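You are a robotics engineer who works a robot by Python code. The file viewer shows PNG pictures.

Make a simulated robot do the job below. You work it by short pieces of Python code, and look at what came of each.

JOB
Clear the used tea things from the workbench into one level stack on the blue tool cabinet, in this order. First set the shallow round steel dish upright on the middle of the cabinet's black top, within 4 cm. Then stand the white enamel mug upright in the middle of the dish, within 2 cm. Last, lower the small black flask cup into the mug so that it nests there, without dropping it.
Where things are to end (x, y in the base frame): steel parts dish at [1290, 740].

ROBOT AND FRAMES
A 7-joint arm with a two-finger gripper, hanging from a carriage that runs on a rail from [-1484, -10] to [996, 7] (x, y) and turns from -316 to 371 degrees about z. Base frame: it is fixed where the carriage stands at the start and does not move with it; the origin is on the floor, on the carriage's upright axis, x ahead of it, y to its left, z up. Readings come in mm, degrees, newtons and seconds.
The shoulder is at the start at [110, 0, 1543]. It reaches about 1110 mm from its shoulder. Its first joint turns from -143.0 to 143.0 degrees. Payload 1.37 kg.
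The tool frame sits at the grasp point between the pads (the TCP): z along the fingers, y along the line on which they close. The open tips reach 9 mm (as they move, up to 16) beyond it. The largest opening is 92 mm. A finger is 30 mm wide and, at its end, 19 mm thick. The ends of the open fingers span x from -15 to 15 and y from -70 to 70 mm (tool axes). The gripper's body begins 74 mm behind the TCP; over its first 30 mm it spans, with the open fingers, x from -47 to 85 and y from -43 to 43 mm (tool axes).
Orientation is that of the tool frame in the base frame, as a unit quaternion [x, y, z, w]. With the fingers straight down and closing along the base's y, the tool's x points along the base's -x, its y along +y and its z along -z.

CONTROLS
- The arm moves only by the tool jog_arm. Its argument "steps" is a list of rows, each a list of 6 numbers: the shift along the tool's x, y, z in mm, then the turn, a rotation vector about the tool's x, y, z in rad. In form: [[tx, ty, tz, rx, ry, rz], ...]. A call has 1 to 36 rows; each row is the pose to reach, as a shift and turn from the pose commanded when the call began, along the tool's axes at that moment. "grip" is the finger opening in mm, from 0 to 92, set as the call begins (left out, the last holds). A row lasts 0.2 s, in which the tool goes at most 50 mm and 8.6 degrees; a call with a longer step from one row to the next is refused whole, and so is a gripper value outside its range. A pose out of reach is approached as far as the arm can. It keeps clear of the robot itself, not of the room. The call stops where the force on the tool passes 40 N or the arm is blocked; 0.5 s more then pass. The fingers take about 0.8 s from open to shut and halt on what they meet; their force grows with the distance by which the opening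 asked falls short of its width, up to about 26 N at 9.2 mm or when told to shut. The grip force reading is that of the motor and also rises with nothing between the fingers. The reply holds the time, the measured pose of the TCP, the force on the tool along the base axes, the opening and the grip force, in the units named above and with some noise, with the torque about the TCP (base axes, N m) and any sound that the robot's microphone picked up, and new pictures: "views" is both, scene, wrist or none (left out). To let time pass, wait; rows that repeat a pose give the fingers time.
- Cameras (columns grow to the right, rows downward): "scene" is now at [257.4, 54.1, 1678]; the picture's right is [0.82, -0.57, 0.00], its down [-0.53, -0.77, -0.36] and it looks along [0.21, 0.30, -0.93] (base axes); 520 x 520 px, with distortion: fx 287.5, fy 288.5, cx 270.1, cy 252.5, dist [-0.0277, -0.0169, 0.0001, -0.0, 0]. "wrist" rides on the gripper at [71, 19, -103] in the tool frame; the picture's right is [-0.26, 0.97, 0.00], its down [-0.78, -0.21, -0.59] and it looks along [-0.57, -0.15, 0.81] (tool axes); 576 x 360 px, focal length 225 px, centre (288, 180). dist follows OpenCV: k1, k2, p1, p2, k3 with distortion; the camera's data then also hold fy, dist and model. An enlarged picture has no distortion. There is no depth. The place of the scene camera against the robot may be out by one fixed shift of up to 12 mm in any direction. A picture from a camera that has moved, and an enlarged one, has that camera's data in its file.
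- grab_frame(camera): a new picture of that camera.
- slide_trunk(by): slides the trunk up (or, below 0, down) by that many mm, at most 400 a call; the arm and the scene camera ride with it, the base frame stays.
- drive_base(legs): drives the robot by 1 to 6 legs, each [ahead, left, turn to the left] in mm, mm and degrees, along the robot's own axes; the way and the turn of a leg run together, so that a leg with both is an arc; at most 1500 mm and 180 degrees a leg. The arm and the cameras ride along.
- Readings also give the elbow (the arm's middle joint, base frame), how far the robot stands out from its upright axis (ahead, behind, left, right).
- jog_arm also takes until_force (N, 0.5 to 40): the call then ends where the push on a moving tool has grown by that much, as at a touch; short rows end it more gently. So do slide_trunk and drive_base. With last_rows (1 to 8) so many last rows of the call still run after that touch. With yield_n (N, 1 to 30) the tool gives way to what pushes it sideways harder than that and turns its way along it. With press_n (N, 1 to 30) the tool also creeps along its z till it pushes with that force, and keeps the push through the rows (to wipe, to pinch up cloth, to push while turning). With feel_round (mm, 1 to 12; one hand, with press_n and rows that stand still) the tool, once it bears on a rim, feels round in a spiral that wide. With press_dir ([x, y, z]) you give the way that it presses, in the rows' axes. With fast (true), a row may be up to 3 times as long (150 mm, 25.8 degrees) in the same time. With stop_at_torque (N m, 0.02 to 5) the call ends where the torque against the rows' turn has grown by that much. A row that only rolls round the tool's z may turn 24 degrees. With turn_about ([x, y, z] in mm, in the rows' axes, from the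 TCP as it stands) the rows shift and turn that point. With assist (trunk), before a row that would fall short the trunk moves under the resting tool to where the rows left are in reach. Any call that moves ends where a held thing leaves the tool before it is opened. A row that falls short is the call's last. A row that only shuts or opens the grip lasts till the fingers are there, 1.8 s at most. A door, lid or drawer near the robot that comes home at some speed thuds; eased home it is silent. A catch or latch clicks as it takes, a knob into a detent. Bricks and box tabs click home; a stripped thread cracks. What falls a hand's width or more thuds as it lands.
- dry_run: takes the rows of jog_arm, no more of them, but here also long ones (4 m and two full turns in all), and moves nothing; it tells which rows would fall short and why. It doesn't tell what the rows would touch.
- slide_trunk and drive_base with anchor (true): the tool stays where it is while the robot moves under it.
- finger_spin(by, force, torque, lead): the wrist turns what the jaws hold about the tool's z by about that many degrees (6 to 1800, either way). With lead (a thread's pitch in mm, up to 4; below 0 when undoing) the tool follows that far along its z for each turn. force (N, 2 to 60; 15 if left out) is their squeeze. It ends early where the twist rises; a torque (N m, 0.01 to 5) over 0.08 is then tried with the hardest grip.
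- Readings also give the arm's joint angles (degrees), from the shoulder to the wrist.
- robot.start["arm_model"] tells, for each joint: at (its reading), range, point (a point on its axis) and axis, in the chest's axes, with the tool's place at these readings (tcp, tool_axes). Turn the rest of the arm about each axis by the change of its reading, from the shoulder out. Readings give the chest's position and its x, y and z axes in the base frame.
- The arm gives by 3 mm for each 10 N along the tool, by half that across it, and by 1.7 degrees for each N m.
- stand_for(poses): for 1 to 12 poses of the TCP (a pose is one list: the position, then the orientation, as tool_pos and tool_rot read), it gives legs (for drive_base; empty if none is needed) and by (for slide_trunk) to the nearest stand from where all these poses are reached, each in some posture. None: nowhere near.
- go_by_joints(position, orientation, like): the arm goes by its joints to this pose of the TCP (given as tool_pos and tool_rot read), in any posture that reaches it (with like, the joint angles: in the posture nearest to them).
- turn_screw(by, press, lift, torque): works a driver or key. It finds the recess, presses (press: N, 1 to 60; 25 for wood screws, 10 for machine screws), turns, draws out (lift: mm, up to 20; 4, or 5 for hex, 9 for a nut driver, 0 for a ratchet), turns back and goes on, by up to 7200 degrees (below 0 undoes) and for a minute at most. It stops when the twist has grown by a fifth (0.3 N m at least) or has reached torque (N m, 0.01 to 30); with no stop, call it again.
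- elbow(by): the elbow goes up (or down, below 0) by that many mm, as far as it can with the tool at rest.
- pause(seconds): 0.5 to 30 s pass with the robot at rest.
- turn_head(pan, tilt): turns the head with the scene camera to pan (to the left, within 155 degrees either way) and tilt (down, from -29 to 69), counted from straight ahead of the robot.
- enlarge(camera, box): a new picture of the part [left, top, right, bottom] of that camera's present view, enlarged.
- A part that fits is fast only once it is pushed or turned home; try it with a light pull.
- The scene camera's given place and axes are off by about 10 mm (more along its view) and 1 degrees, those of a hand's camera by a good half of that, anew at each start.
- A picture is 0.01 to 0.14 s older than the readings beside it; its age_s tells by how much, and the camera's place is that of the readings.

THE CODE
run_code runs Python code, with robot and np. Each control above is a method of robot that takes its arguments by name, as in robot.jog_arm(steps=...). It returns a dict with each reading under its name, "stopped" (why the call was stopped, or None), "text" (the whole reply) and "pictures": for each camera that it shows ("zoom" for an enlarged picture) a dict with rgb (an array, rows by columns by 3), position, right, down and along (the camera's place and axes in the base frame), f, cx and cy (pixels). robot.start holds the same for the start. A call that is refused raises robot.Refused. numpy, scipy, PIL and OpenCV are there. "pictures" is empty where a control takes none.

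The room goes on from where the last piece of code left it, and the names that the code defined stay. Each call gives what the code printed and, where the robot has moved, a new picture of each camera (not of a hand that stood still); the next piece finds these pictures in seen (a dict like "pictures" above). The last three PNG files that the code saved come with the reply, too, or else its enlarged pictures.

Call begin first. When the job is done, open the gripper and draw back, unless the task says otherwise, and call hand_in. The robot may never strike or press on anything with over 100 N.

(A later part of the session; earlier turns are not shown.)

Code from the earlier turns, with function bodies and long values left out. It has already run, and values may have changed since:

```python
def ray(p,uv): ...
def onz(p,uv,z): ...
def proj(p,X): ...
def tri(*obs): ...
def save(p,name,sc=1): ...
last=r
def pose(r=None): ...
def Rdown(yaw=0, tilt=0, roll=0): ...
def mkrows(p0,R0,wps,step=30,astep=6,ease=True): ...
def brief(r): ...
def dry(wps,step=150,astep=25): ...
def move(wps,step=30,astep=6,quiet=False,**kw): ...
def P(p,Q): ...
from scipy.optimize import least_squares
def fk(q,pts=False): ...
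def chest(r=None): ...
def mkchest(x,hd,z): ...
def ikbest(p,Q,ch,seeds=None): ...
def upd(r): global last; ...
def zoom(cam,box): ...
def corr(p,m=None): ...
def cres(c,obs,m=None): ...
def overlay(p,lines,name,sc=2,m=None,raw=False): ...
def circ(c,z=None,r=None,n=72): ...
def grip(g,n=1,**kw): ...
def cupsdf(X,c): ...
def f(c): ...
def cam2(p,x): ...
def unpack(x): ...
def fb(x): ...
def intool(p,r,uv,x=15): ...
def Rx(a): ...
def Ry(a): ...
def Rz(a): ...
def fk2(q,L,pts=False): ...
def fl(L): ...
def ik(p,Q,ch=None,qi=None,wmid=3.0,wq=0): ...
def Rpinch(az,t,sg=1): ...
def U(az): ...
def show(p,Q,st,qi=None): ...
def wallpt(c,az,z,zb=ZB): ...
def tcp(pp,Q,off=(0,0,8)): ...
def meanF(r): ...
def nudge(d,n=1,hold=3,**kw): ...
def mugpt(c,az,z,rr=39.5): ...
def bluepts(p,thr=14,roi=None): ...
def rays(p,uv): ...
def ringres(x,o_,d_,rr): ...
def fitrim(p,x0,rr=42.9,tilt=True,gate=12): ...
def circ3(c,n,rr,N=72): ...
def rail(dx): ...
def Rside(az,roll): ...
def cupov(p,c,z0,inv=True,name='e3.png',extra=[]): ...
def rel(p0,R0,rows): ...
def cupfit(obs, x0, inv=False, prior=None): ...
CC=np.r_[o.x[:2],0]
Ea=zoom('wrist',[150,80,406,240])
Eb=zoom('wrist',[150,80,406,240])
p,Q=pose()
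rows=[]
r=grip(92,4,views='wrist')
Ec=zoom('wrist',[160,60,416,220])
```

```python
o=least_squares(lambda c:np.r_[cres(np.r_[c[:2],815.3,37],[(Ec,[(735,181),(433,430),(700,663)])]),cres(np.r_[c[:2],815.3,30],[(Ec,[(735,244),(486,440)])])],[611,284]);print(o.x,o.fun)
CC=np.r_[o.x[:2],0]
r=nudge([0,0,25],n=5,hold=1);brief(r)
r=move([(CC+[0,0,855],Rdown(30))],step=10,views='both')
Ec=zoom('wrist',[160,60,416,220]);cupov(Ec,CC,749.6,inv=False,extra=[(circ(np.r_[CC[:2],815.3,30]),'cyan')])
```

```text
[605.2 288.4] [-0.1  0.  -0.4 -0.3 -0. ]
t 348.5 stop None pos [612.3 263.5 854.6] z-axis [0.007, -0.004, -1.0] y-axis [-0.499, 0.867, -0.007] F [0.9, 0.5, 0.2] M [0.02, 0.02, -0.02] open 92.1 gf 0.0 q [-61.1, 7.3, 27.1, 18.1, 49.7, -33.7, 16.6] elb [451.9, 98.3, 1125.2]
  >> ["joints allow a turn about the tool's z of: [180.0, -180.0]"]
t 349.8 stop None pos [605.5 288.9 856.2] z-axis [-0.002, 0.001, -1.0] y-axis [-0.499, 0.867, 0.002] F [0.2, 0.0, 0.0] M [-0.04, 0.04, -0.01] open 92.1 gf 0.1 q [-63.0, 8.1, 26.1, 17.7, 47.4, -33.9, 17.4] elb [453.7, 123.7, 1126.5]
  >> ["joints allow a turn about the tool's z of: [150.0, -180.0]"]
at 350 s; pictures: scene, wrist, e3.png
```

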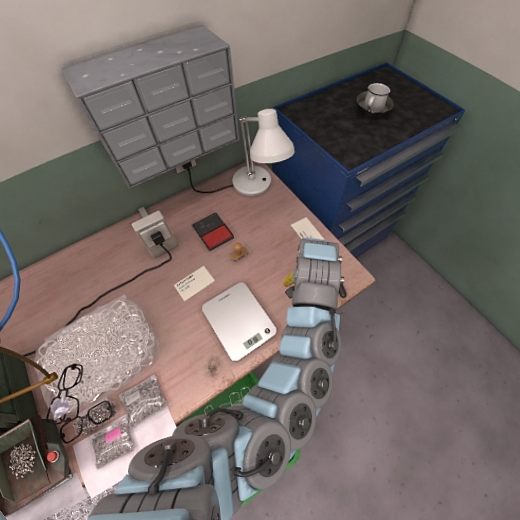

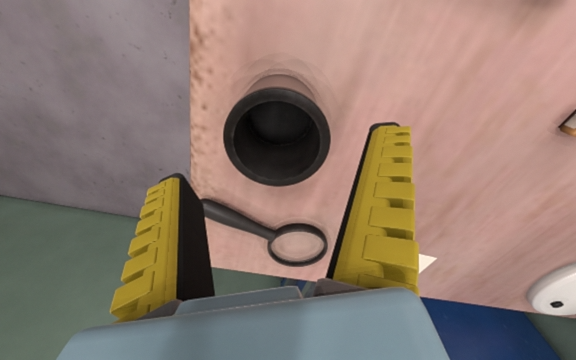

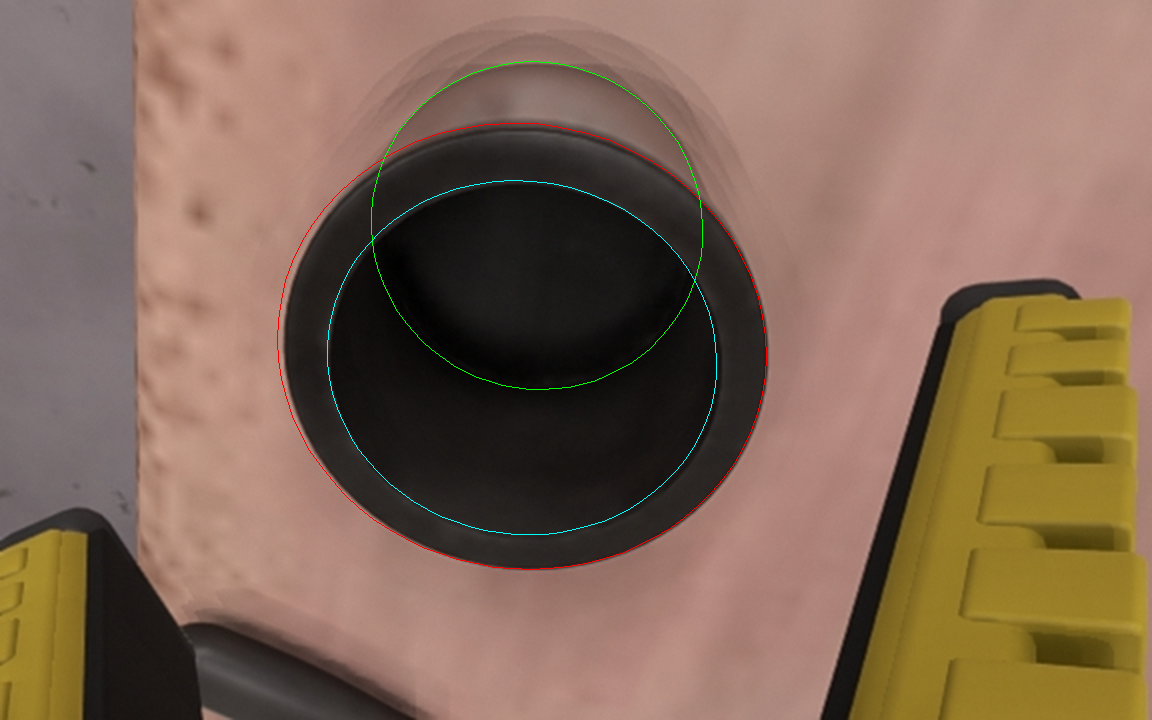

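```python
p,Q=pose()
r=nudge([0,0,801-p[2]],n=10,hold=1,until_force=3);brief(r)
if not r['stopped']:
    r=grip(80,2);r=grip(56,5);brief(r)
    PC_pick=pose();COFF=PC_pick[1].inv().apply(np.r_[CC[:2],749.6]-PC_pick[0]);print(COFF)
    r=nudge([0,0,15],n=4);r=upd(robot.pause(seconds=1));brief(r)
    Ec=zoom('wrist',[140,60,460,260]);p,Q=pose();d_=p-PC_pick[0];cupov(Ec,CC+d_,749.6+d_[2],inv=False)
```

```text
t 352.6 stop None pos [605.4 288.3 799.6] z-axis [-0.002, 0.001, -1.0] y-axis [-0.499, 0.867, 0.002] F [-0.4, 0.2, -0.6] M [0.02, 0.02, 0.02] open 92.1 gf 0.0 q [-66.0, 8.4, 23.9, 14.5, 42.3, -30.7, 12.7] elb [440.4, 136.7, 1103.0]
  >> ["joints allow a turn about the tool's z of: [190.0, -180.0]"]
t 354.9 stop None pos [605.3 288.4 799.4] z-axis [-0.002, 0.001, -1.0] y-axis [-0.499, 0.867, 0.002] F [-1.1, 0.0, -0.5] M [0.03, 0.0, -0.02] open 73.4 gf 23.0 q [-66.0, 8.4, 23.9, 14.5, 42.3, -30.7, 12.7] elb [441.3, 138.1, 1100.1]
  >> ['mean force: [0.01, 0.26, -0.3]', "joints allow a turn about the tool's z of: [190.0, -180.0]"]
[-0.  -0.1 49.8]
t 357.4 stop None pos [605.4 289.4 815.7] z-axis [-0.002, 0.001, -1.0] y-axis [-0.499, 0.867, 0.002] F [0.0, -0.3, -0.2] M [0.0, 0.0, 0.0] open 73.4 gf 23.2 q [-64.8, 8.2, 24.3, 15.5, 43.3, -31.7, 14.1] elb [441.9, 136.1, 1103.9]
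  >> ['mean force: [-0.07, -0.14, -0.62]']
at 357 s; pictures: scene, wrist, e3.png
```

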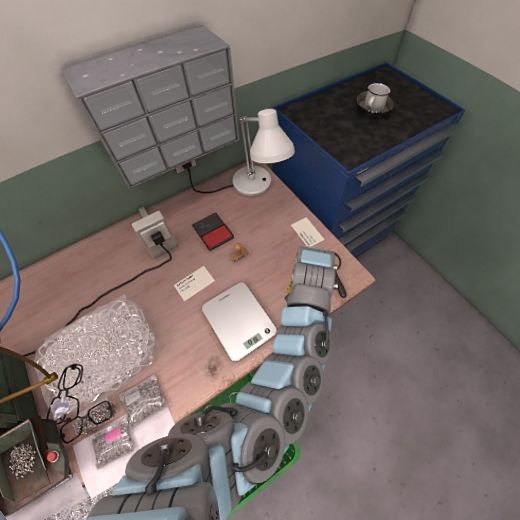

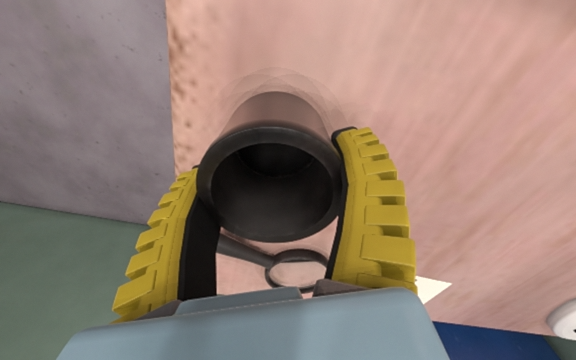

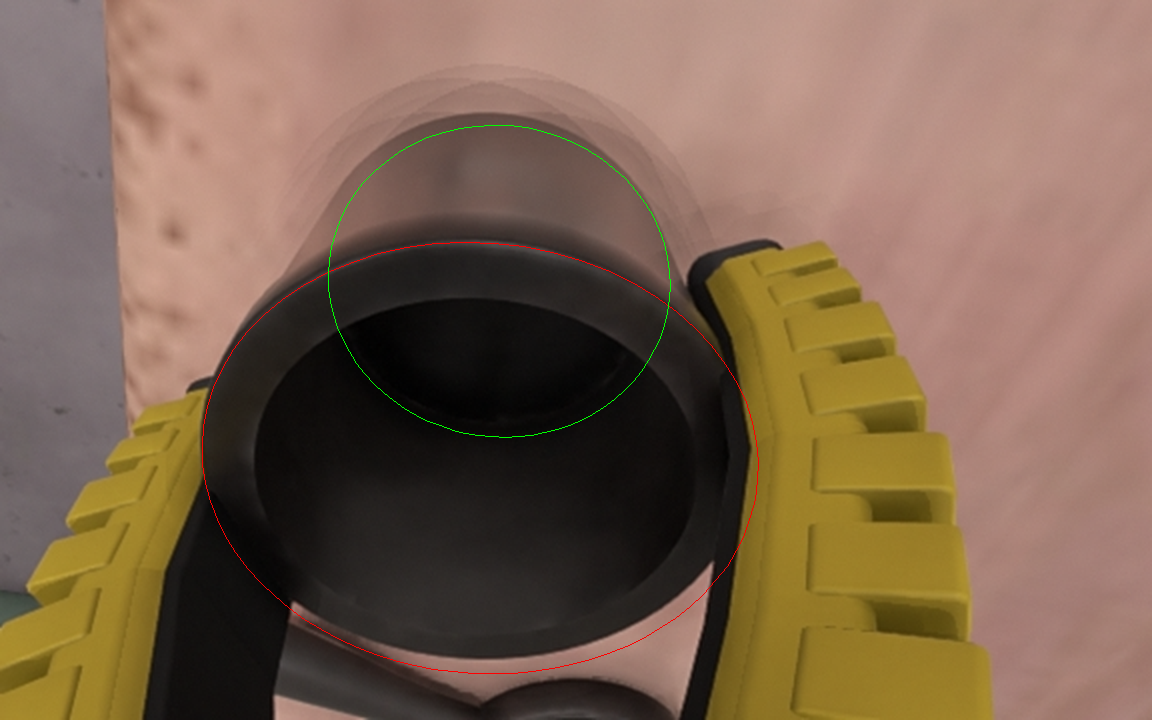

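```python
r=nudge([0,0,45],n=4,hold=1)
r=upd(robot.slide_trunk(by=185));brief(r);print(r['chest position'],r['trunk travel left (down, up)'])
wps=[((730,290,1095),Rdown(25))]
d=dry(wps,step=30)
if 'every' in d['text']:
    r=move(wps,step=20,views='both')
```

```text
t 361.5 stop None pos [ 604.6  287.9 1044.8] z-axis [-0.002, 0.001, -1.0] y-axis [-0.499, 0.867, 0.002] F [-0.7, 1.1, -0.5] M [0.03, 0.02, 0.02] open 73.4 gf 23.6 q [-62.7, 8.0, 26.4, 18.0, 48.2, -34.2, 17.9] elb [455.0, 118.5, 1312.2]
[43.2, 1.4, 1641.5] [-559.0, 22.0]
every row is in reach
t 363.6 stop None pos [ 731.3  291.1 1093.5] z-axis [-0.003, -0.005, -1.0] y-axis [-0.427, 0.904, -0.003] F [0.0, -0.4, 0.0] M [0.02, 0.0, 0.0] open 73.4 gf 23.7 q [-59.6, 20.4, 21.6, 5.4, 19.1, -30.0, -5.4] elb [523.1, 218.3, 1403.9]
  >> ["joints allow a turn about the tool's z of: [180.0, -170.0]"]
at 364 s; pictures: scene, wrist
```

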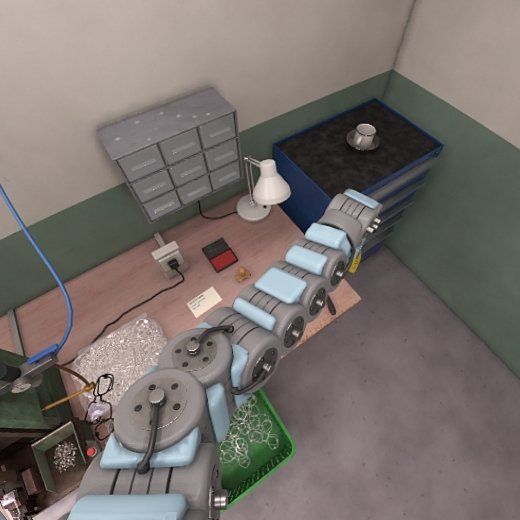

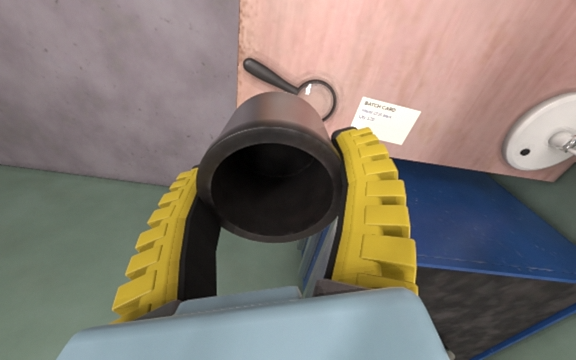

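```python
wps=[((750,290,1150),Rdown(20))]
d=dry(wps,step=30)
if 'every' in d['text']:
    r=move(wps,step=20)
    r=upd(robot.drive_base(legs=[rail(660),[0,0,27]]));brief(r);print(r['robot x, y, heading'])
    if not r['stopped']:
        r=upd(robot.drive_base(legs=[rail(225),[0,0,16]]));brief(r);print(r['robot x, y, heading'])
for pt,ch in (([1175,640,1010],1570),([1175,640,1130],1640),([1292,738,1125],1640),([1292,738,1034],1560)):
    show(pt,Rdown(70),(last['robot x, y, heading'][0],last['robot x, y, heading'][2],ch))
```

```text
every row is in reach
t 364.8 stop None pos [ 749.7  289.2 1149.6] z-axis [-0.005, 0.005, -1.0] y-axis [-0.347, 0.938, 0.007] F [-0.6, -0.5, -0.1] M [0.0, 0.0, -0.01] open 73.4 gf 23.0 q [-59.2, 22.3, 22.6, 5.6, 16.4, -31.8, -2.1] elb [533.4, 217.8, 1437.9]
  >> ["joints allow a turn about the tool's z of: [170.0, -170.0]"]
t 369.8 stop None pos [1203.2  582.6 1151.4] z-axis [-0.006, 0.004, -1.0] y-axis [-0.733, 0.68, 0.007] F [-0.1, 0.2, 0.1] M [0.02, 0.0, -0.02] open 73.4 gf 23.1 q [-59.4, 22.3, 22.7, 5.6, 16.7, -31.8, -2.1] elb [1045.0, 424.7, 1441.6]
[705.4, 3.9, 26.9]
t 372.6 stop None pos [1247.7  701.4 1152.2] z-axis [-0.006, 0.001, -1.0] y-axis [-0.893, 0.45, 0.006] F [0.0, 0.8, -0.2] M [0.01, -0.04, -0.04] open 73.4 gf 23.5 q [-59.4, 22.3, 22.7, 5.6, 16.6, -31.8, -2.1] elb [1140.4, 503.8, 1439.0]
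[935.6, 6.7, 43.3]
(935.6, 43.3, 1570) [1175  640 1010] [-61.8  13.2  23.5  14.1  35.4 -34.6  10.4] 0.0 0.89 elb [1102.  317. 1259.] wr [1170.  610. 1275.]
(935.6, 43.3, 1640) [1175  640 1130] [-61.6  13.7  25.4  15.7  39.  -37.2  12.6] 0.0 0.95 elb [1112.  319. 1341.] wr [1171.  608. 1394.]
(935.6, 43.3, 1640) [1292  738 1125] [-23.8  26.9   0.   -0.4   0.  -25.9  -2.9] 10.4 0.67 elb [1163.  431. 1477.] wr [1278.  704. 1396.]
(935.6, 43.3, 1560) [1292  738 1034] [-23.8  26.6   0.   -0.4   0.  -25.5  -2.9] 13.0 0.66 elb [1162.  430. 1392.] wr [1276.  701. 1306.]
at 373 s; pictures: scene, wrist
```

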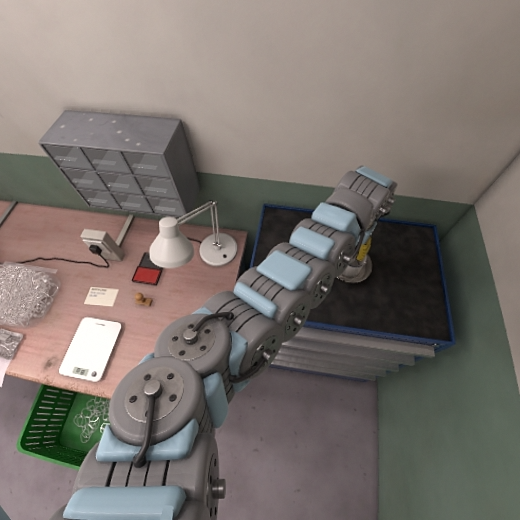

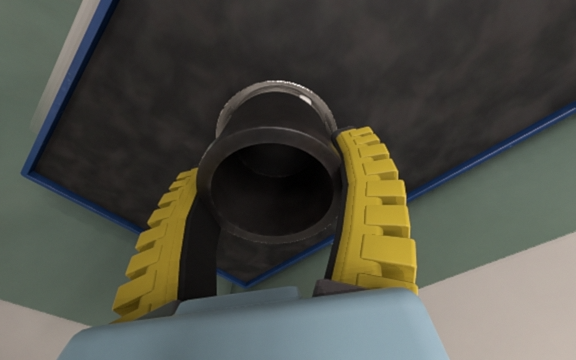

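```python
r=upd(robot.drive_base(legs=[rail(40),[0,0,9]]));brief(r);print(r['robot x, y, heading'])
SP=np.array([1150,680,0]);QF=Rdown(35)
for pt,ch in (([1150,680,1010],1570),([1150,680,1130],1640),([1292,738,1125],1640),([1292,738,1034],1560)):
    show(pt,QF,(last['robot x, y, heading'][0],last['robot x, y, heading'][2],ch))
wps=[(SP+[0,0,1140],QF),(SP+[0,0,1090],QF)]
d=dry(wps+[(SP+[0,0,1130],QF),((1292,738,1130),QF),((1292,738,1100),QF)],step=30)
if 'every' in d['text']:
    r=move(wps,step=15,views='both')
```

```text
t 374.2 stop None pos [1176.2  741.9 1152.6] z-axis [-0.007, 0.002, -1.0] y-axis [-0.952, 0.306, 0.007] F [0.2, -0.5, -0.6] M [-0.01, -0.01, 0.01] open 73.4 gf 23.3 q [-59.4, 22.3, 22.7, 5.6, 16.7, -31.8, -2.1] elb [1098.9, 530.4, 1439.0]
[971.1, 7.2, 51.9]
(971.1, 51.9, 1570) [1150  680 1010] [-59.6  14.7  23.1  12.   31.8 -33.6  47.1] 0.0 0.86 elb [1091.  353. 1271.] wr [1146.  650. 1276.]
(971.1, 51.9, 1640) [1150  680 1130] [-59.5  15.   24.9  13.9  34.9 -36.4  49.2] 0.0 0.93 elb [1100.  355. 1351.] wr [1147.  648. 1394.]
(971.1, 51.9, 1640) [1292  738 1125] [-29.1  26.7   8.3  -0.3   2.9 -26.4  29.1] 0.0 0.68 elb [1152.  450. 1475.] wr [1282.  716. 1394.]
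(971.1, 51.9, 1560) [1292  738 1034] [-23.9  26.4   4.8  -0.3   1.8 -26.   31. ] 0.0 0.67 elb [1162.  448. 1389.] wr [1282.  716. 1304.]
would fall short: row 14 (row 14: the arm can't take that pose from this posture; short by 6.0 mm and 0.0 degrees; the last pose is in reach with the trunk moved by -50.0 mm; with assist the robot looks for a place from which the rows are in reach)
at 374 s; pictures: scene, wrist
```

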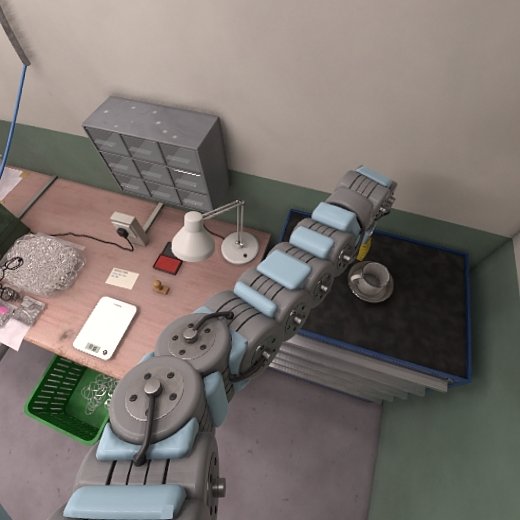

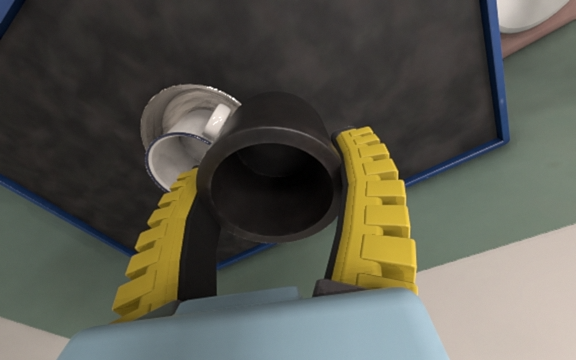

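```python
r=move(wps,step=15)
r=upd(robot.slide_trunk(by=-72));brief(r);p,Q=pose();print(p+Q.apply(COFF),r['chest position'])
if not r['stopped']:
  for i in range(16):
    r=nudge([0,0,-1.2],hold=1);r=upd(robot.pause(seconds=.6));F=meanF(r);p,Q=pose();print(p+Q.apply(COFF),F,r['moment'])
    if F[2]>0.2: break
```

```text
t 377.6 stop None pos [1151.2  679.8 1089.3] z-axis [0.001, -0.002, -1.0] y-axis [-0.578, 0.816, -0.002] F [0.4, -0.4, -0.8] M [0.02, -0.02, 0.01] open 73.4 gf 23.3 q [-69.5, 30.4, 29.8, -9.0, -1.4, -18.3, 27.5] elb [1072.6, 530.0, 1496.7]
  >> ["joints allow a turn about the tool's z of: [140.0, -210.0]"]
t 379.0 stop None pos [1151.4  680.3 1016.9] z-axis [-0.001, -0.004, -1.0] y-axis [-0.578, 0.816, -0.003] F [0.6, 0.1, -0.2] M [0.03, -0.02, 0.03] open 73.4 gf 22.8 q [-69.1, 30.8, 29.7, -9.2, -2.5, -18.2, 27.9] elb [1075.0, 531.7, 1425.0]
[1151.4  680.   967.1] [971.8, 6.5, 1570.0]
[1151.5  679.3  966.7] [ 0.1 -0.1 -0.7] [-0.02, 0.01, -0.02]
[1150.8  679.5  963.4] [ 0.2  0.2 -0.5] [-0.01, 0.01, 0.01]
[1151.6  679.4  963.5] [ 0.2  0.  -0.4] [0.0, 0.01, 0.01]
[1150.7  678.4  962. ] [-0.1  0.2 -0.6] [0.01, 0.0, 0.0]
[1151.3  678.5  961. ] [-0.1  0.  -0.2] [-0.02, -0.01, 0.0]
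[1151.1  678.8  960.4] [-0.1  0.   0.5] [0.01, -0.02, -0.01]
at 386 s; pictures: scene, wrist
```

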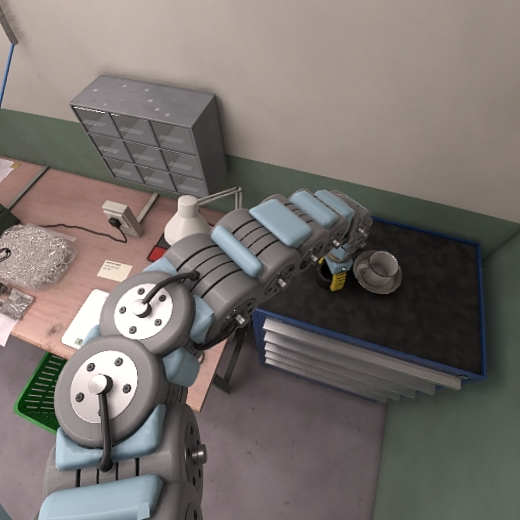

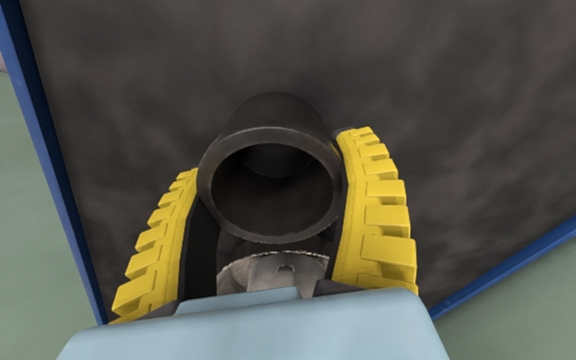

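```python
r=grip(78,3);r=grip(92,3);brief(r)
r=nudge([0,0,55],n=8,hold=1);brief(r)
assert not r['stopped']
Ec=zoom('wrist',[160,60,416,220]);CC=np.array([1151.2,679,0]);CV=Ec
cupov(Ec,CC,960.3,inv=False,name='cv.png',extra=[(circ(np.r_[CC[:2],1026,30]),'cyan')])
r=move([((1160,685,1110),QF),((1292,738,1110),QF)],step=20)
r=upd(robot.slide_trunk(by=-30));brief(r);print(r['chest position'])
d=dry([((1292,738,1140),QF),((1292,738,1025),QF),((1292,738,1140),QF),((1151,679,1130),QF),((1151,679,1018),QF)],step=30)
Em=zoom('wrist',[140,30,428,210]);x,n,sd=fitrim(Em,[1292.5,737.5,1051,0,0],gate=6);print(np.round(x,3).tolist(),n,sd)
overlay(Em,[(circ3(x[:3],[x[3],x[4],1],42.9),'yellow'),(circ(np.r_[x[:2],x[2]-3,38.8]),'red')],'e3.png');MUG=x[:3].copy()
```

```text
t 387.8 stop None pos [1151.1  678.9 1010.2] z-axis [0.001, -0.002, -1.0] y-axis [-0.578, 0.816, -0.002] F [-0.6, 0.4, 0.2] M [-0.01, 0.05, 0.02] open 91.6 gf 0.1 q [-68.3, 30.5, 29.1, -9.3, -1.5, -17.9, 27.9] elb [1076.6, 534.1, 1420.8]
  >> ['mean force: [0.22, -0.24, 0.19]', "joints allow a turn about the tool's z of: [140.0, -210.0]"]
t 389.8 stop None pos [1151.   678.2 1063.5] z-axis [0.001, -0.002, -1.0] y-axis [-0.578, 0.816, -0.002] F [-1.1, 0.8, -0.4] M [0.06, 0.03, 0.01] open 91.6 gf 0.0 q [-75.3, 33.1, 34.9, -8.7, -10.2, -19.7, 27.9] elb [1071.1, 523.1, 1461.3]
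  >> ["joints allow a turn about the tool's z of: [140.0, -210.0]"]
t 393.0 stop None pos [1291.4  739.3 1110.7] z-axis [0.002, 0.001, -1.0] y-axis [-0.569, 0.822, -0.001] F [-0.4, 0.1, 0.0] M [0.01, 0.02, -0.01] open 91.6 gf 0.0 q [-39.4, 27.7, 15.4, -0.2, 3.5, -27.7, 25.8] elb [1187.9, 551.3, 1439.7]
  >> ["joints allow a turn about the tool's z of: [140.0, -210.0]"]
t 394.0 stop None pos [1291.7  737.8 1081.3] z-axis [0.003, 0.003, -1.0] y-axis [-0.569, 0.822, 0.001] F [-0.7, -0.4, -0.3] M [-0.03, -0.02, 0.02] open 91.6 gf 0.1 q [-39.4, 27.6, 15.4, -0.1, 3.8, -27.7, 25.7] elb [1184.6, 553.1, 1408.5]
[971.8, 7.4, 1556.1]
every row is in reach
[1294.468, 737.909, 1051.357, 0.008, 0.008] 3839 0.5345577703985391
at 394 s; pictures: scene, wrist, cv.png, e3.png
```

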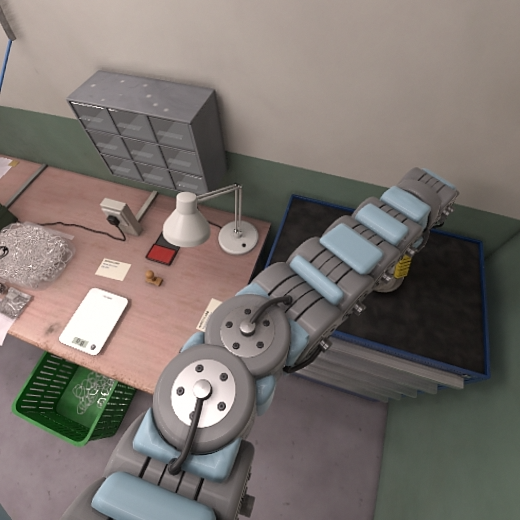

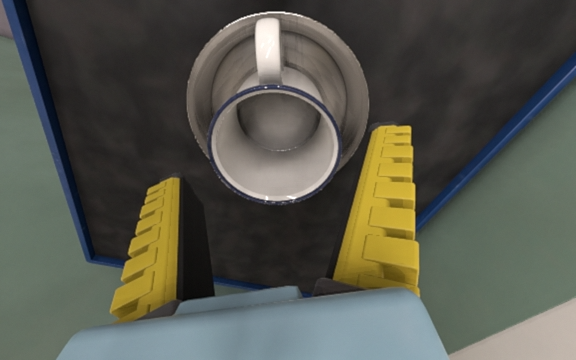

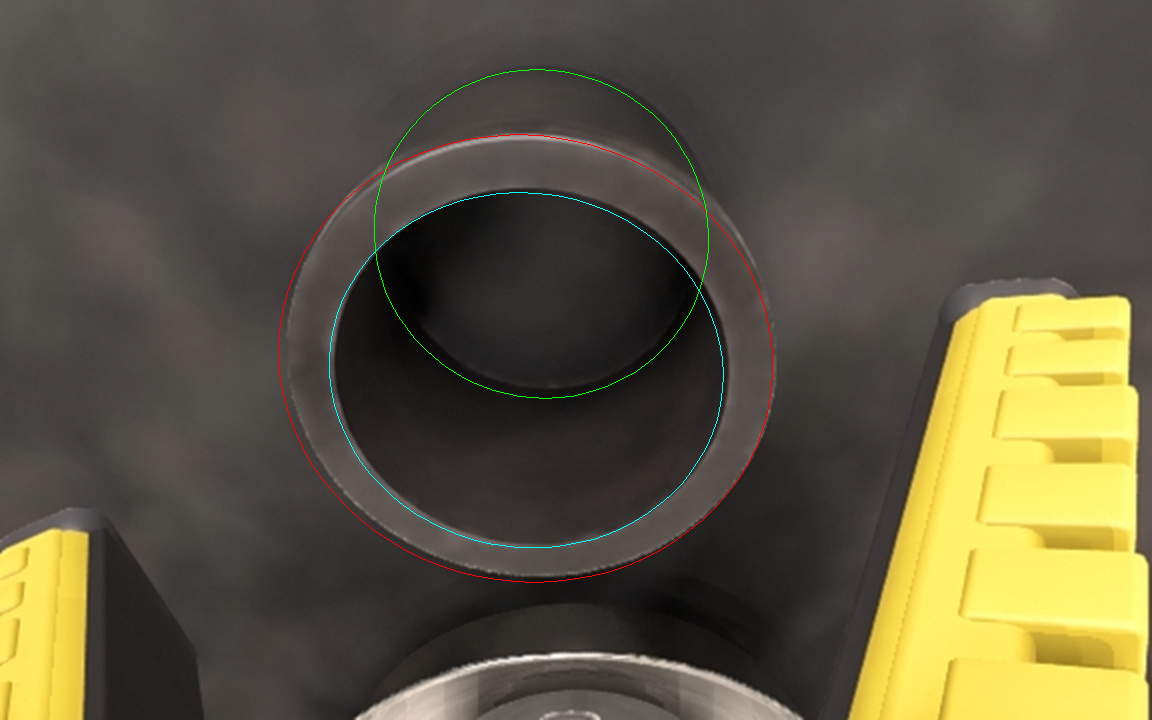

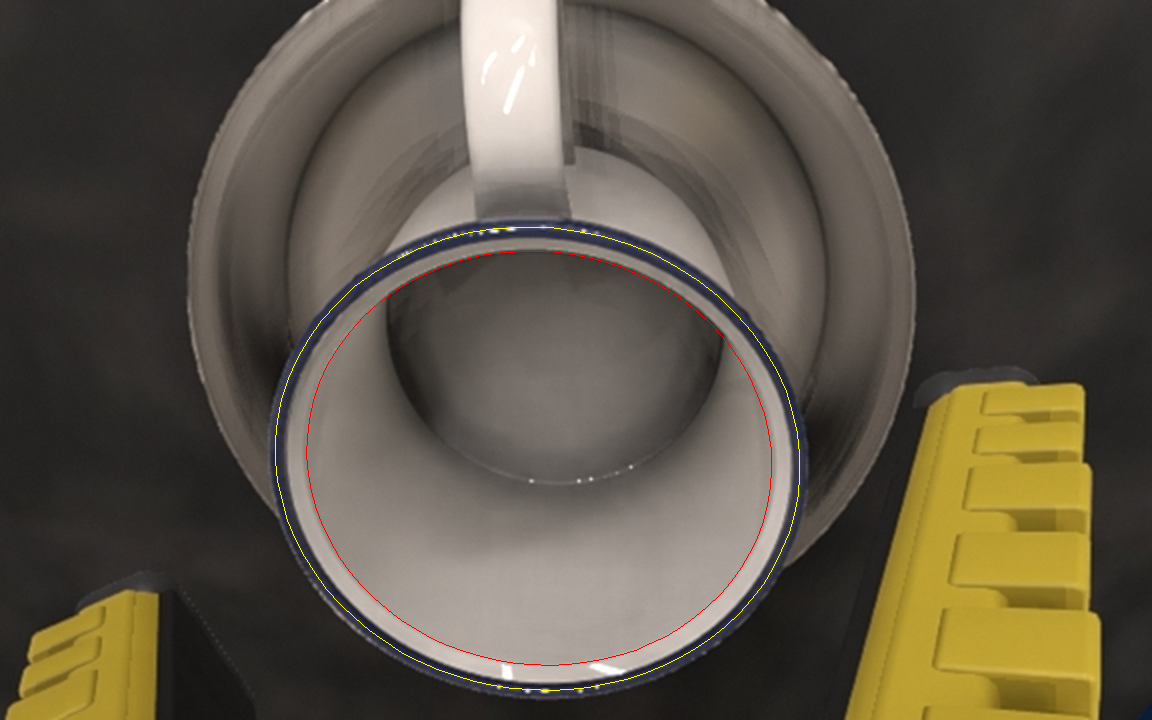

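```python
o=least_squares(lambda c:np.r_[cres(np.r_[c[:2],1026,37],[(CV,[(530,133),(286,355),(540,577),(776,370)])]),cres(np.r_[c[:2],1026,30],[(CV,[(527,188),(334,360),(538,544),(728,370)])])],[1151,679]);print(o.x,o.fun)
CC=np.r_[o.x,0]
r=move([((1290,737,1105),QF),(CC+[0,0,1095],QF)],step=20,grip=0)
r=move([(CC+[0,0,1055],QF)],step=10)
p,Q=pose();r=nudge(np.r_[(CC-p)[:2],0],hold=2);brief(r)
p,Q=pose();r=nudge([0,0,1019.5-p[2]],n=18,hold=3,until_force=3,views='both');brief(r)
Ec=zoom('wrist',[150,80,406,240]);save(Ec,'e3.png',2)
```

```text
[1150.3  679.5] [ 0.   0.1  0.   0.1 -0.1 -0.  -0.1 -0.1]
t 396.8 stop None pos [1150.2  682.7 1095.5] z-axis [-0.001, -0.004, -1.0] y-axis [-0.576, 0.817, -0.003] F [0.1, 0.7, -0.6] M [0.01, 0.03, 0.02] open 0.1 gf 17.0 q [-73.7, 37.6, 36.4, -10.3, -26.0, -19.7, 33.3] elb [1084.1, 520.1, 1492.0]
  >> ["joints allow a turn about the tool's z of: [0.0, 0.0]"]
t 398.3 stop None pos [1151.3  677.3 1054.7] z-axis [0.0, 0.0, -1.0] y-axis [-0.569, 0.823, 0.0] F [-0.2, 0.2, 0.7] M [0.02, 0.01, -0.01] open 0.1 gf 16.7 q [-69.7, 35.9, 33.6, -11.5, -20.5, -17.5, 33.6] elb [1091.2, 525.3, 1466.2]
  >> ["joints allow a turn about the tool's z of: [140.0, -210.0]"]
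t 399.0 stop None pos [1148.6  680.3 1055.9] z-axis [0.003, -0.001, -1.0] y-axis [-0.569, 0.823, -0.003] F [0.3, 0.1, -0.1] M [-0.02, -0.02, 0.0] open 0.1 gf 16.6 q [-69.5, 35.8, 33.3, -11.5, -20.1, -17.6, 33.7] elb [1088.5, 532.9, 1468.2]
  >> ['mean force: [0.18, -0.48, -0.25]', "joints allow a turn about the tool's z of: [140.0, -210.0]"]
t 403.4 stop None pos [1149.6  679.9 1017.5] z-axis [0.0, 0.0, -1.0] y-axis [-0.569, 0.823, 0.0] F [0.0, -0.4, 0.5] M [0.04, -0.02, 0.02] open 0.1 gf 17.1 q [-65.7, 33.4, 29.4, -11.6, -11.4, -16.6, 32.1] elb [1091.6, 536.9, 1436.7]
  >> ['mean force: [-0.22, -0.15, -0.37]', "joints allow a turn about the tool's z of: [140.0, -210.0]"]
at 403 s; pictures: scene, wrist, e3.png
```

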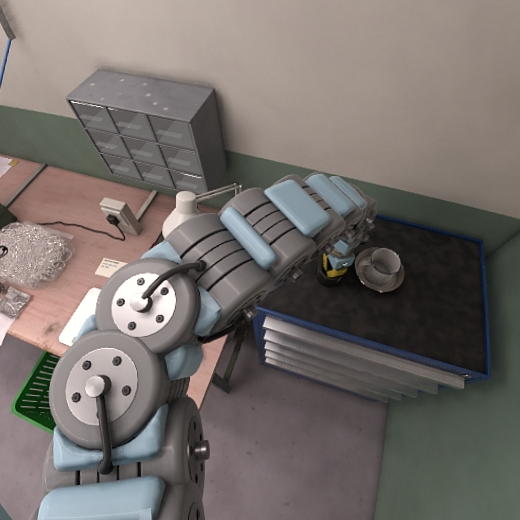

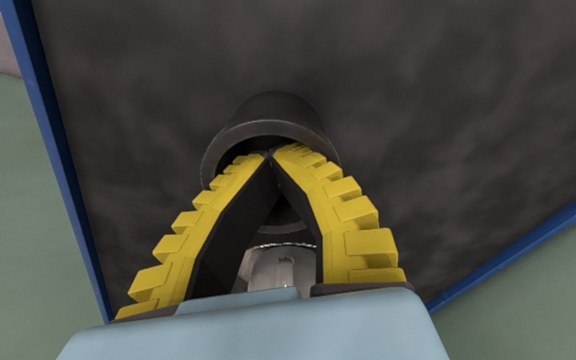

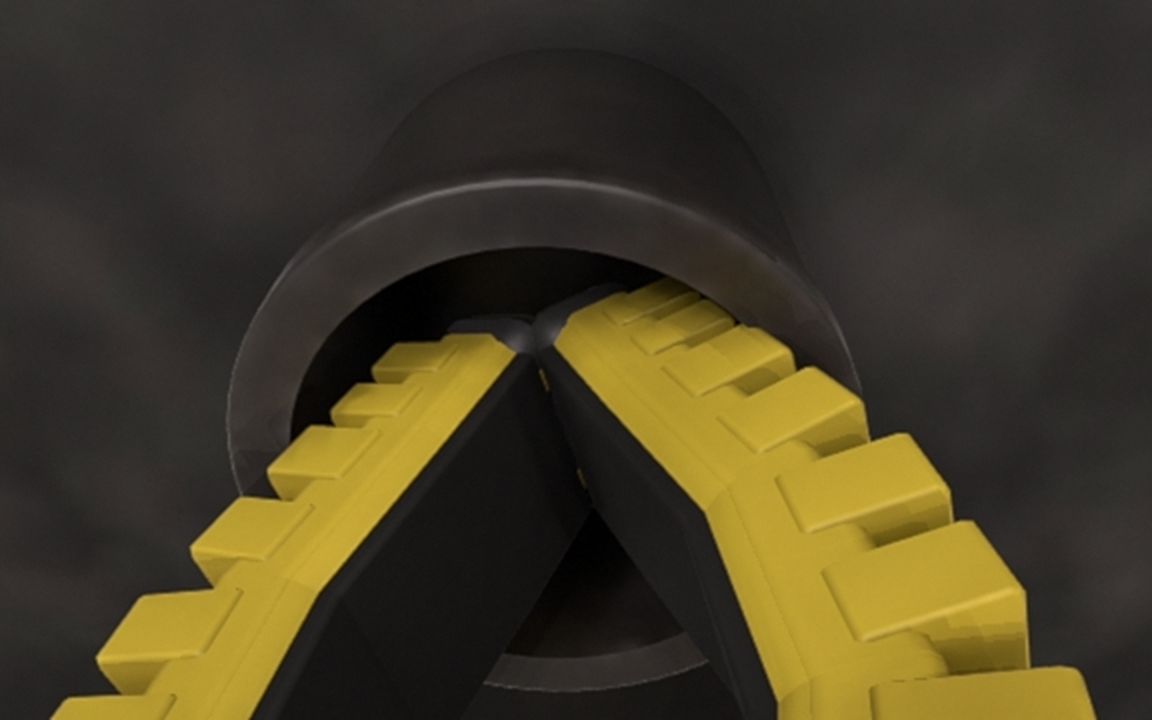

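```python
r=nudge([0,0,2.7],n=2,hold=2);brief(r)
for g in (10,20,50):
    r=grip(g,3);print(g,r['opening'],r['grasp_force'],meanF(r),r['tool_pos'])
PI=pose();Ea=zoom('wrist',[150,80,406,240])
r=upd(robot.slide_trunk(by=6));r=upd(robot.pause(seconds=4));brief(r)
Eb=zoom('wrist',[150,80,406,240])
save(((Ea['rgb'].astype(int)-Eb['rgb'])*2+128).clip(0,255).astype(np.uint8),'diff.png',1.5);save(Eb,'eb.png',2)
```

```text
t 404.3 stop None pos [1149.7  679.5 1021.6] z-axis [0.003, -0.001, -1.0] y-axis [-0.569, 0.823, -0.003] F [0.2, 0.3, 0.1] M [0.05, 0.01, -0.06] open 0.1 gf 16.9 q [-66.0, 33.6, 29.7, -11.6, -12.0, -16.6, 32.2] elb [1089.3, 533.8, 1437.9]
  >> ['mean force: [-0.02, -0.29, 0.15]', "joints allow a turn about the tool's z of: [140.0, -210.0]"]
10 7.5 0.0 [ 0.   0.  -0.1] [1149.7, 679.5, 1021.5]
20 11.3 0.1 [-0.1  0.  -0.4] [1149.7, 679.4, 1021.3]
50 11.4 0.1 [ 0.  -0.  -0.5] [1149.7, 679.3, 1021.1]
t 421.5 stop None pos [1149.1  680.6 1026.1] z-axis [0.0, 0.0, -1.0] y-axis [-0.569, 0.823, 0.0] F [0.5, -0.3, -0.4] M [0.0, -0.01, -0.02] open 11.4 gf 0.0 q [-66.6, 33.3, 29.9, -11.3, -11.1, -16.8, 31.7] elb [1086.1, 538.2, 1445.2]
  >> ['mean force: [0.0, 0.03, -0.5]']
at 422 s; pictures: scene, wrist, diff.png, eb.png
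```

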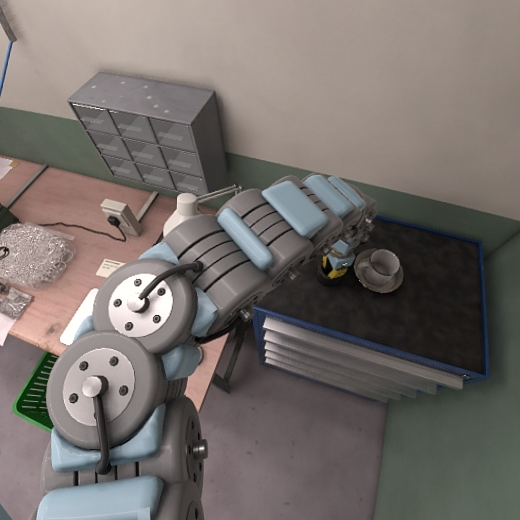

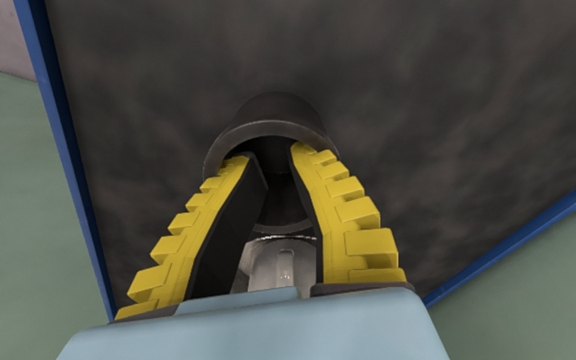

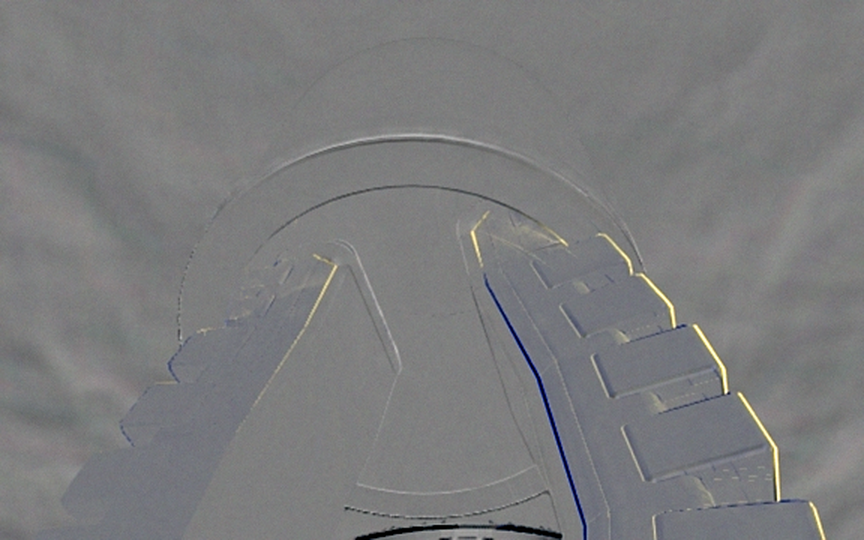

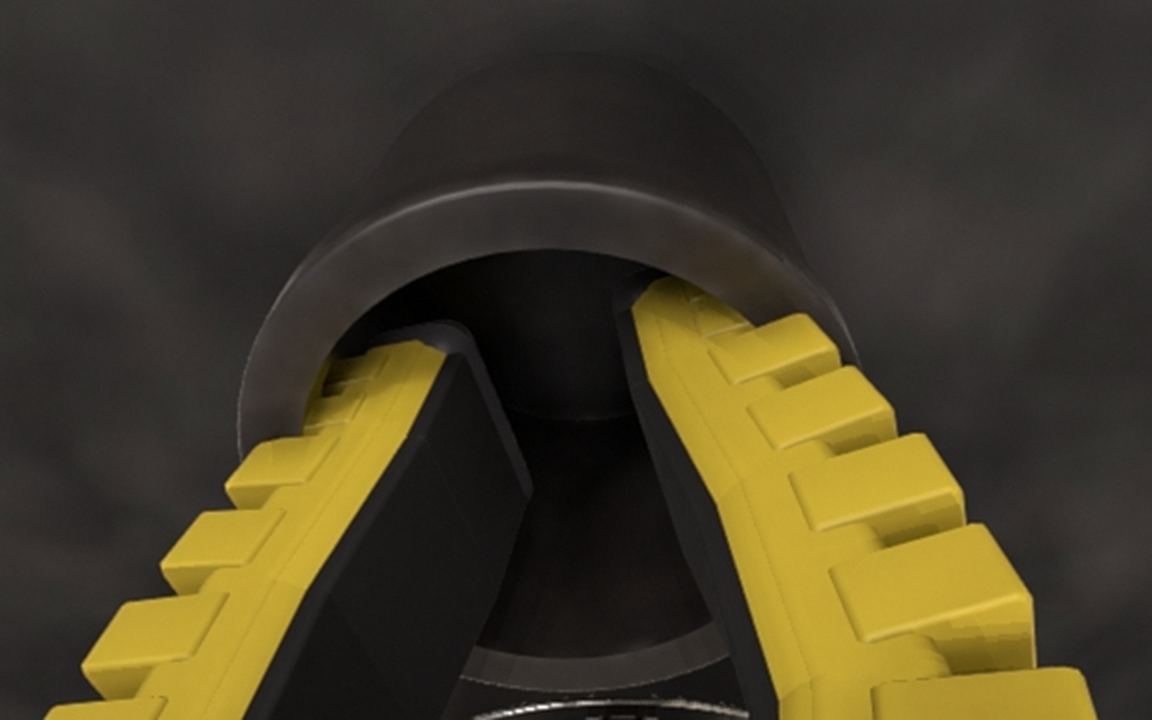

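```python
def rimfit2(pic,outer,inner,x0):
    def f(x):
        out=[]
        for l,rr in((outer,37.0),(inner,30.0)):
            o_,d_=rays(pic,np.array(l)/2-.25);out+=list(ringres(np.r_[x,0,0],o_,d_,rr))
        return out
    o=least_squares(f,x0);return o.x,o.fun
p,Q=pose();x,e=rimfit2(Eb,[(550,181),(237,425),(565,692),(860,365)],[(550,249),(565,658),(304,420)],p+[0,0,5]);CR=Q.inv().apply(x-p);print(CR,e)
CB=CR+[0,0,65.7]
r=upd(robot.slide_trunk(by=92));brief(r)
assert not r['stopped']
p,Q=pose()
t=np.r_[MUG[:2],1085]-QF.apply(CB)
wps=[(p+[20,8,18],QF),(t,QF)]
d=dry(wps,step=30)
if 'every' in d['text']:
    r=move(wps,step=10)
    r=upd(robot.pause(seconds=1));brief(r)
    Em=zoom('wrist',[150,50,406,210]);p,Q=pose();print(p+Q.apply(CB))
    overlay(Em,[(circ(np.r_[MUG,42.9]),'yellow'),(circ(np.r_[p+Q.apply(CB)+[0,0,5],32.5]),'red')],'e3.png')
```

```text
[-0.6 -0.9 -7.6] [ 0.   0.2 -0.1  0.1 -0.1  0.  -0.1]
t 425.4 stop None pos [1149.4  680.  1119.8] z-axis [0.003, -0.001, -1.0] y-axis [-0.569, 0.823, -0.003] F [0.1, -0.2, 0.0] M [-0.04, 0.0, 0.02] open 11.4 gf 0.1 q [-66.5, 33.3, 29.9, -11.3, -11.2, -16.8, 31.7] elb [1086.3, 539.4, 1535.4]
every row is in reach
t 429.7 stop None pos [1293.5  738.  1142.7] z-axis [-0.002, -0.001, -1.0] y-axis [-0.578, 0.816, 0.001] F [-0.5, 0.8, 0.0] M [0.02, -0.02, -0.01] open 11.4 gf 0.0 q [-31.4, 26.0, 10.0, 0.8, 4.1, -27.3, 28.1] elb [1197.8, 544.9, 1470.6]
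  >> ["joints allow a turn about the tool's z of: [140.0, -210.0]"]
t 430.8 stop None pos [1294.   738.1 1142.8] z-axis [-0.003, 0.001, -1.0] y-axis [-0.578, 0.816, 0.003] F [-0.5, 0.3, -0.3] M [-0.01, -0.01, 0.02] open 11.4 gf 0.1 q [-31.5, 26.0, 10.1, 0.8, 4.2, -27.3, 28.0] elb [1197.8, 544.9, 1470.6]
  >> ['mean force: [0.04, -0.08, -0.77]']
[1294.9  737.8 1084.7]
at 431 s; pictures: scene, wrist, e3.png
```

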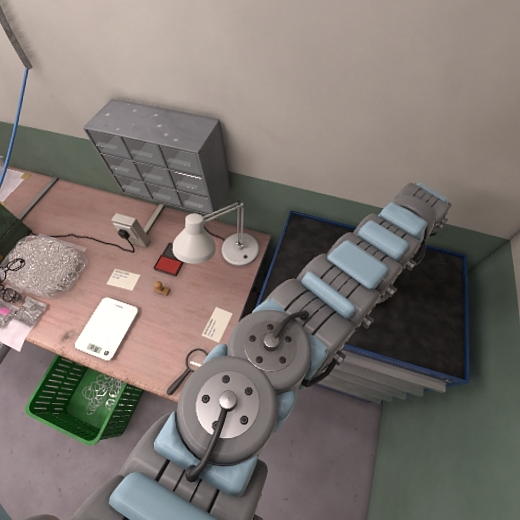

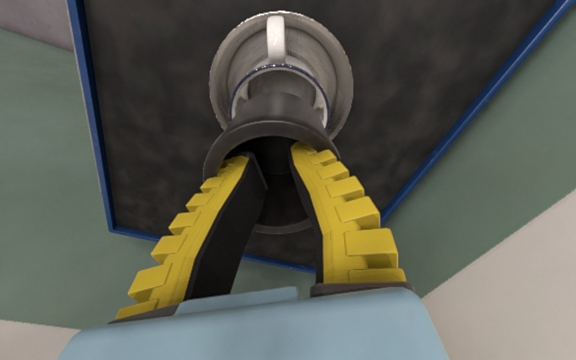

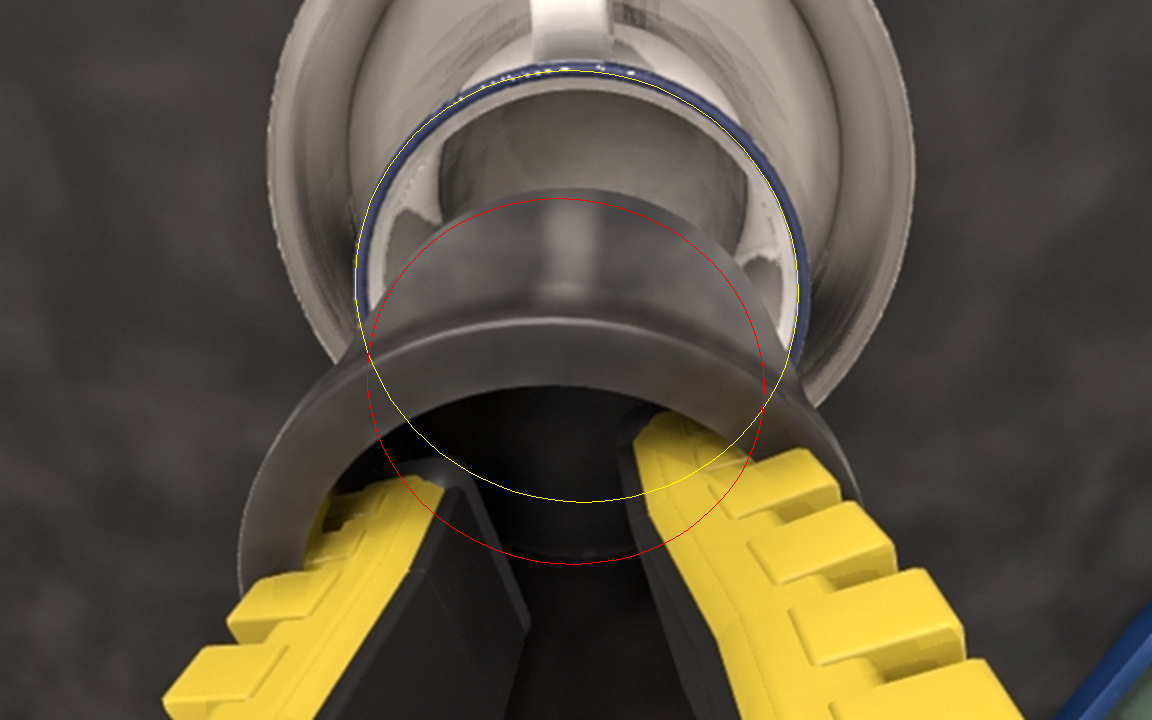

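```python
def look(name='e3.png'):
    Em=zoom('wrist',[150,50,406,210]);p,Q=pose()
    x,n,sd=fitrim(Em,np.r_[MUG,0,0],gate=5,tilt=False)
    print('mug',x[:3],n,round(sd,2),'cup bottom',p+Q.apply(CB),'cup rim',p+Q.apply(CR))
    overlay(Em,[(circ(np.r_[x[:3],42.9]),'yellow'),(circ(np.r_[p+Q.apply(CR),37]),'red')],name);return x[:3]
r=upd(robot.slide_trunk(by=-28));r=upd(robot.pause(seconds=1));brief(r);m=look()
```

```text
t 434.9 stop None pos [1293.4  738.  1113.2] z-axis [-0.003, 0.001, -1.0] y-axis [-0.578, 0.816, 0.003] F [-0.5, -0.4, -1.5] M [0.0, 0.0, -0.03] open 11.4 gf 0.1 q [-30.7, 25.9, 9.6, 0.9, 4.1, -27.3, 28.3] elb [1199.7, 547.4, 1443.2]
  >> ['mean force: [0.08, 0.17, -0.51]']
mug [1293.1  737.7 1053.7] 2514 0.54 cup bottom [1294.3  737.7 1055.1] cup rim [1294.5  737.6 1120.8]
at 435 s; pictures: scene, wrist, e3.png
```

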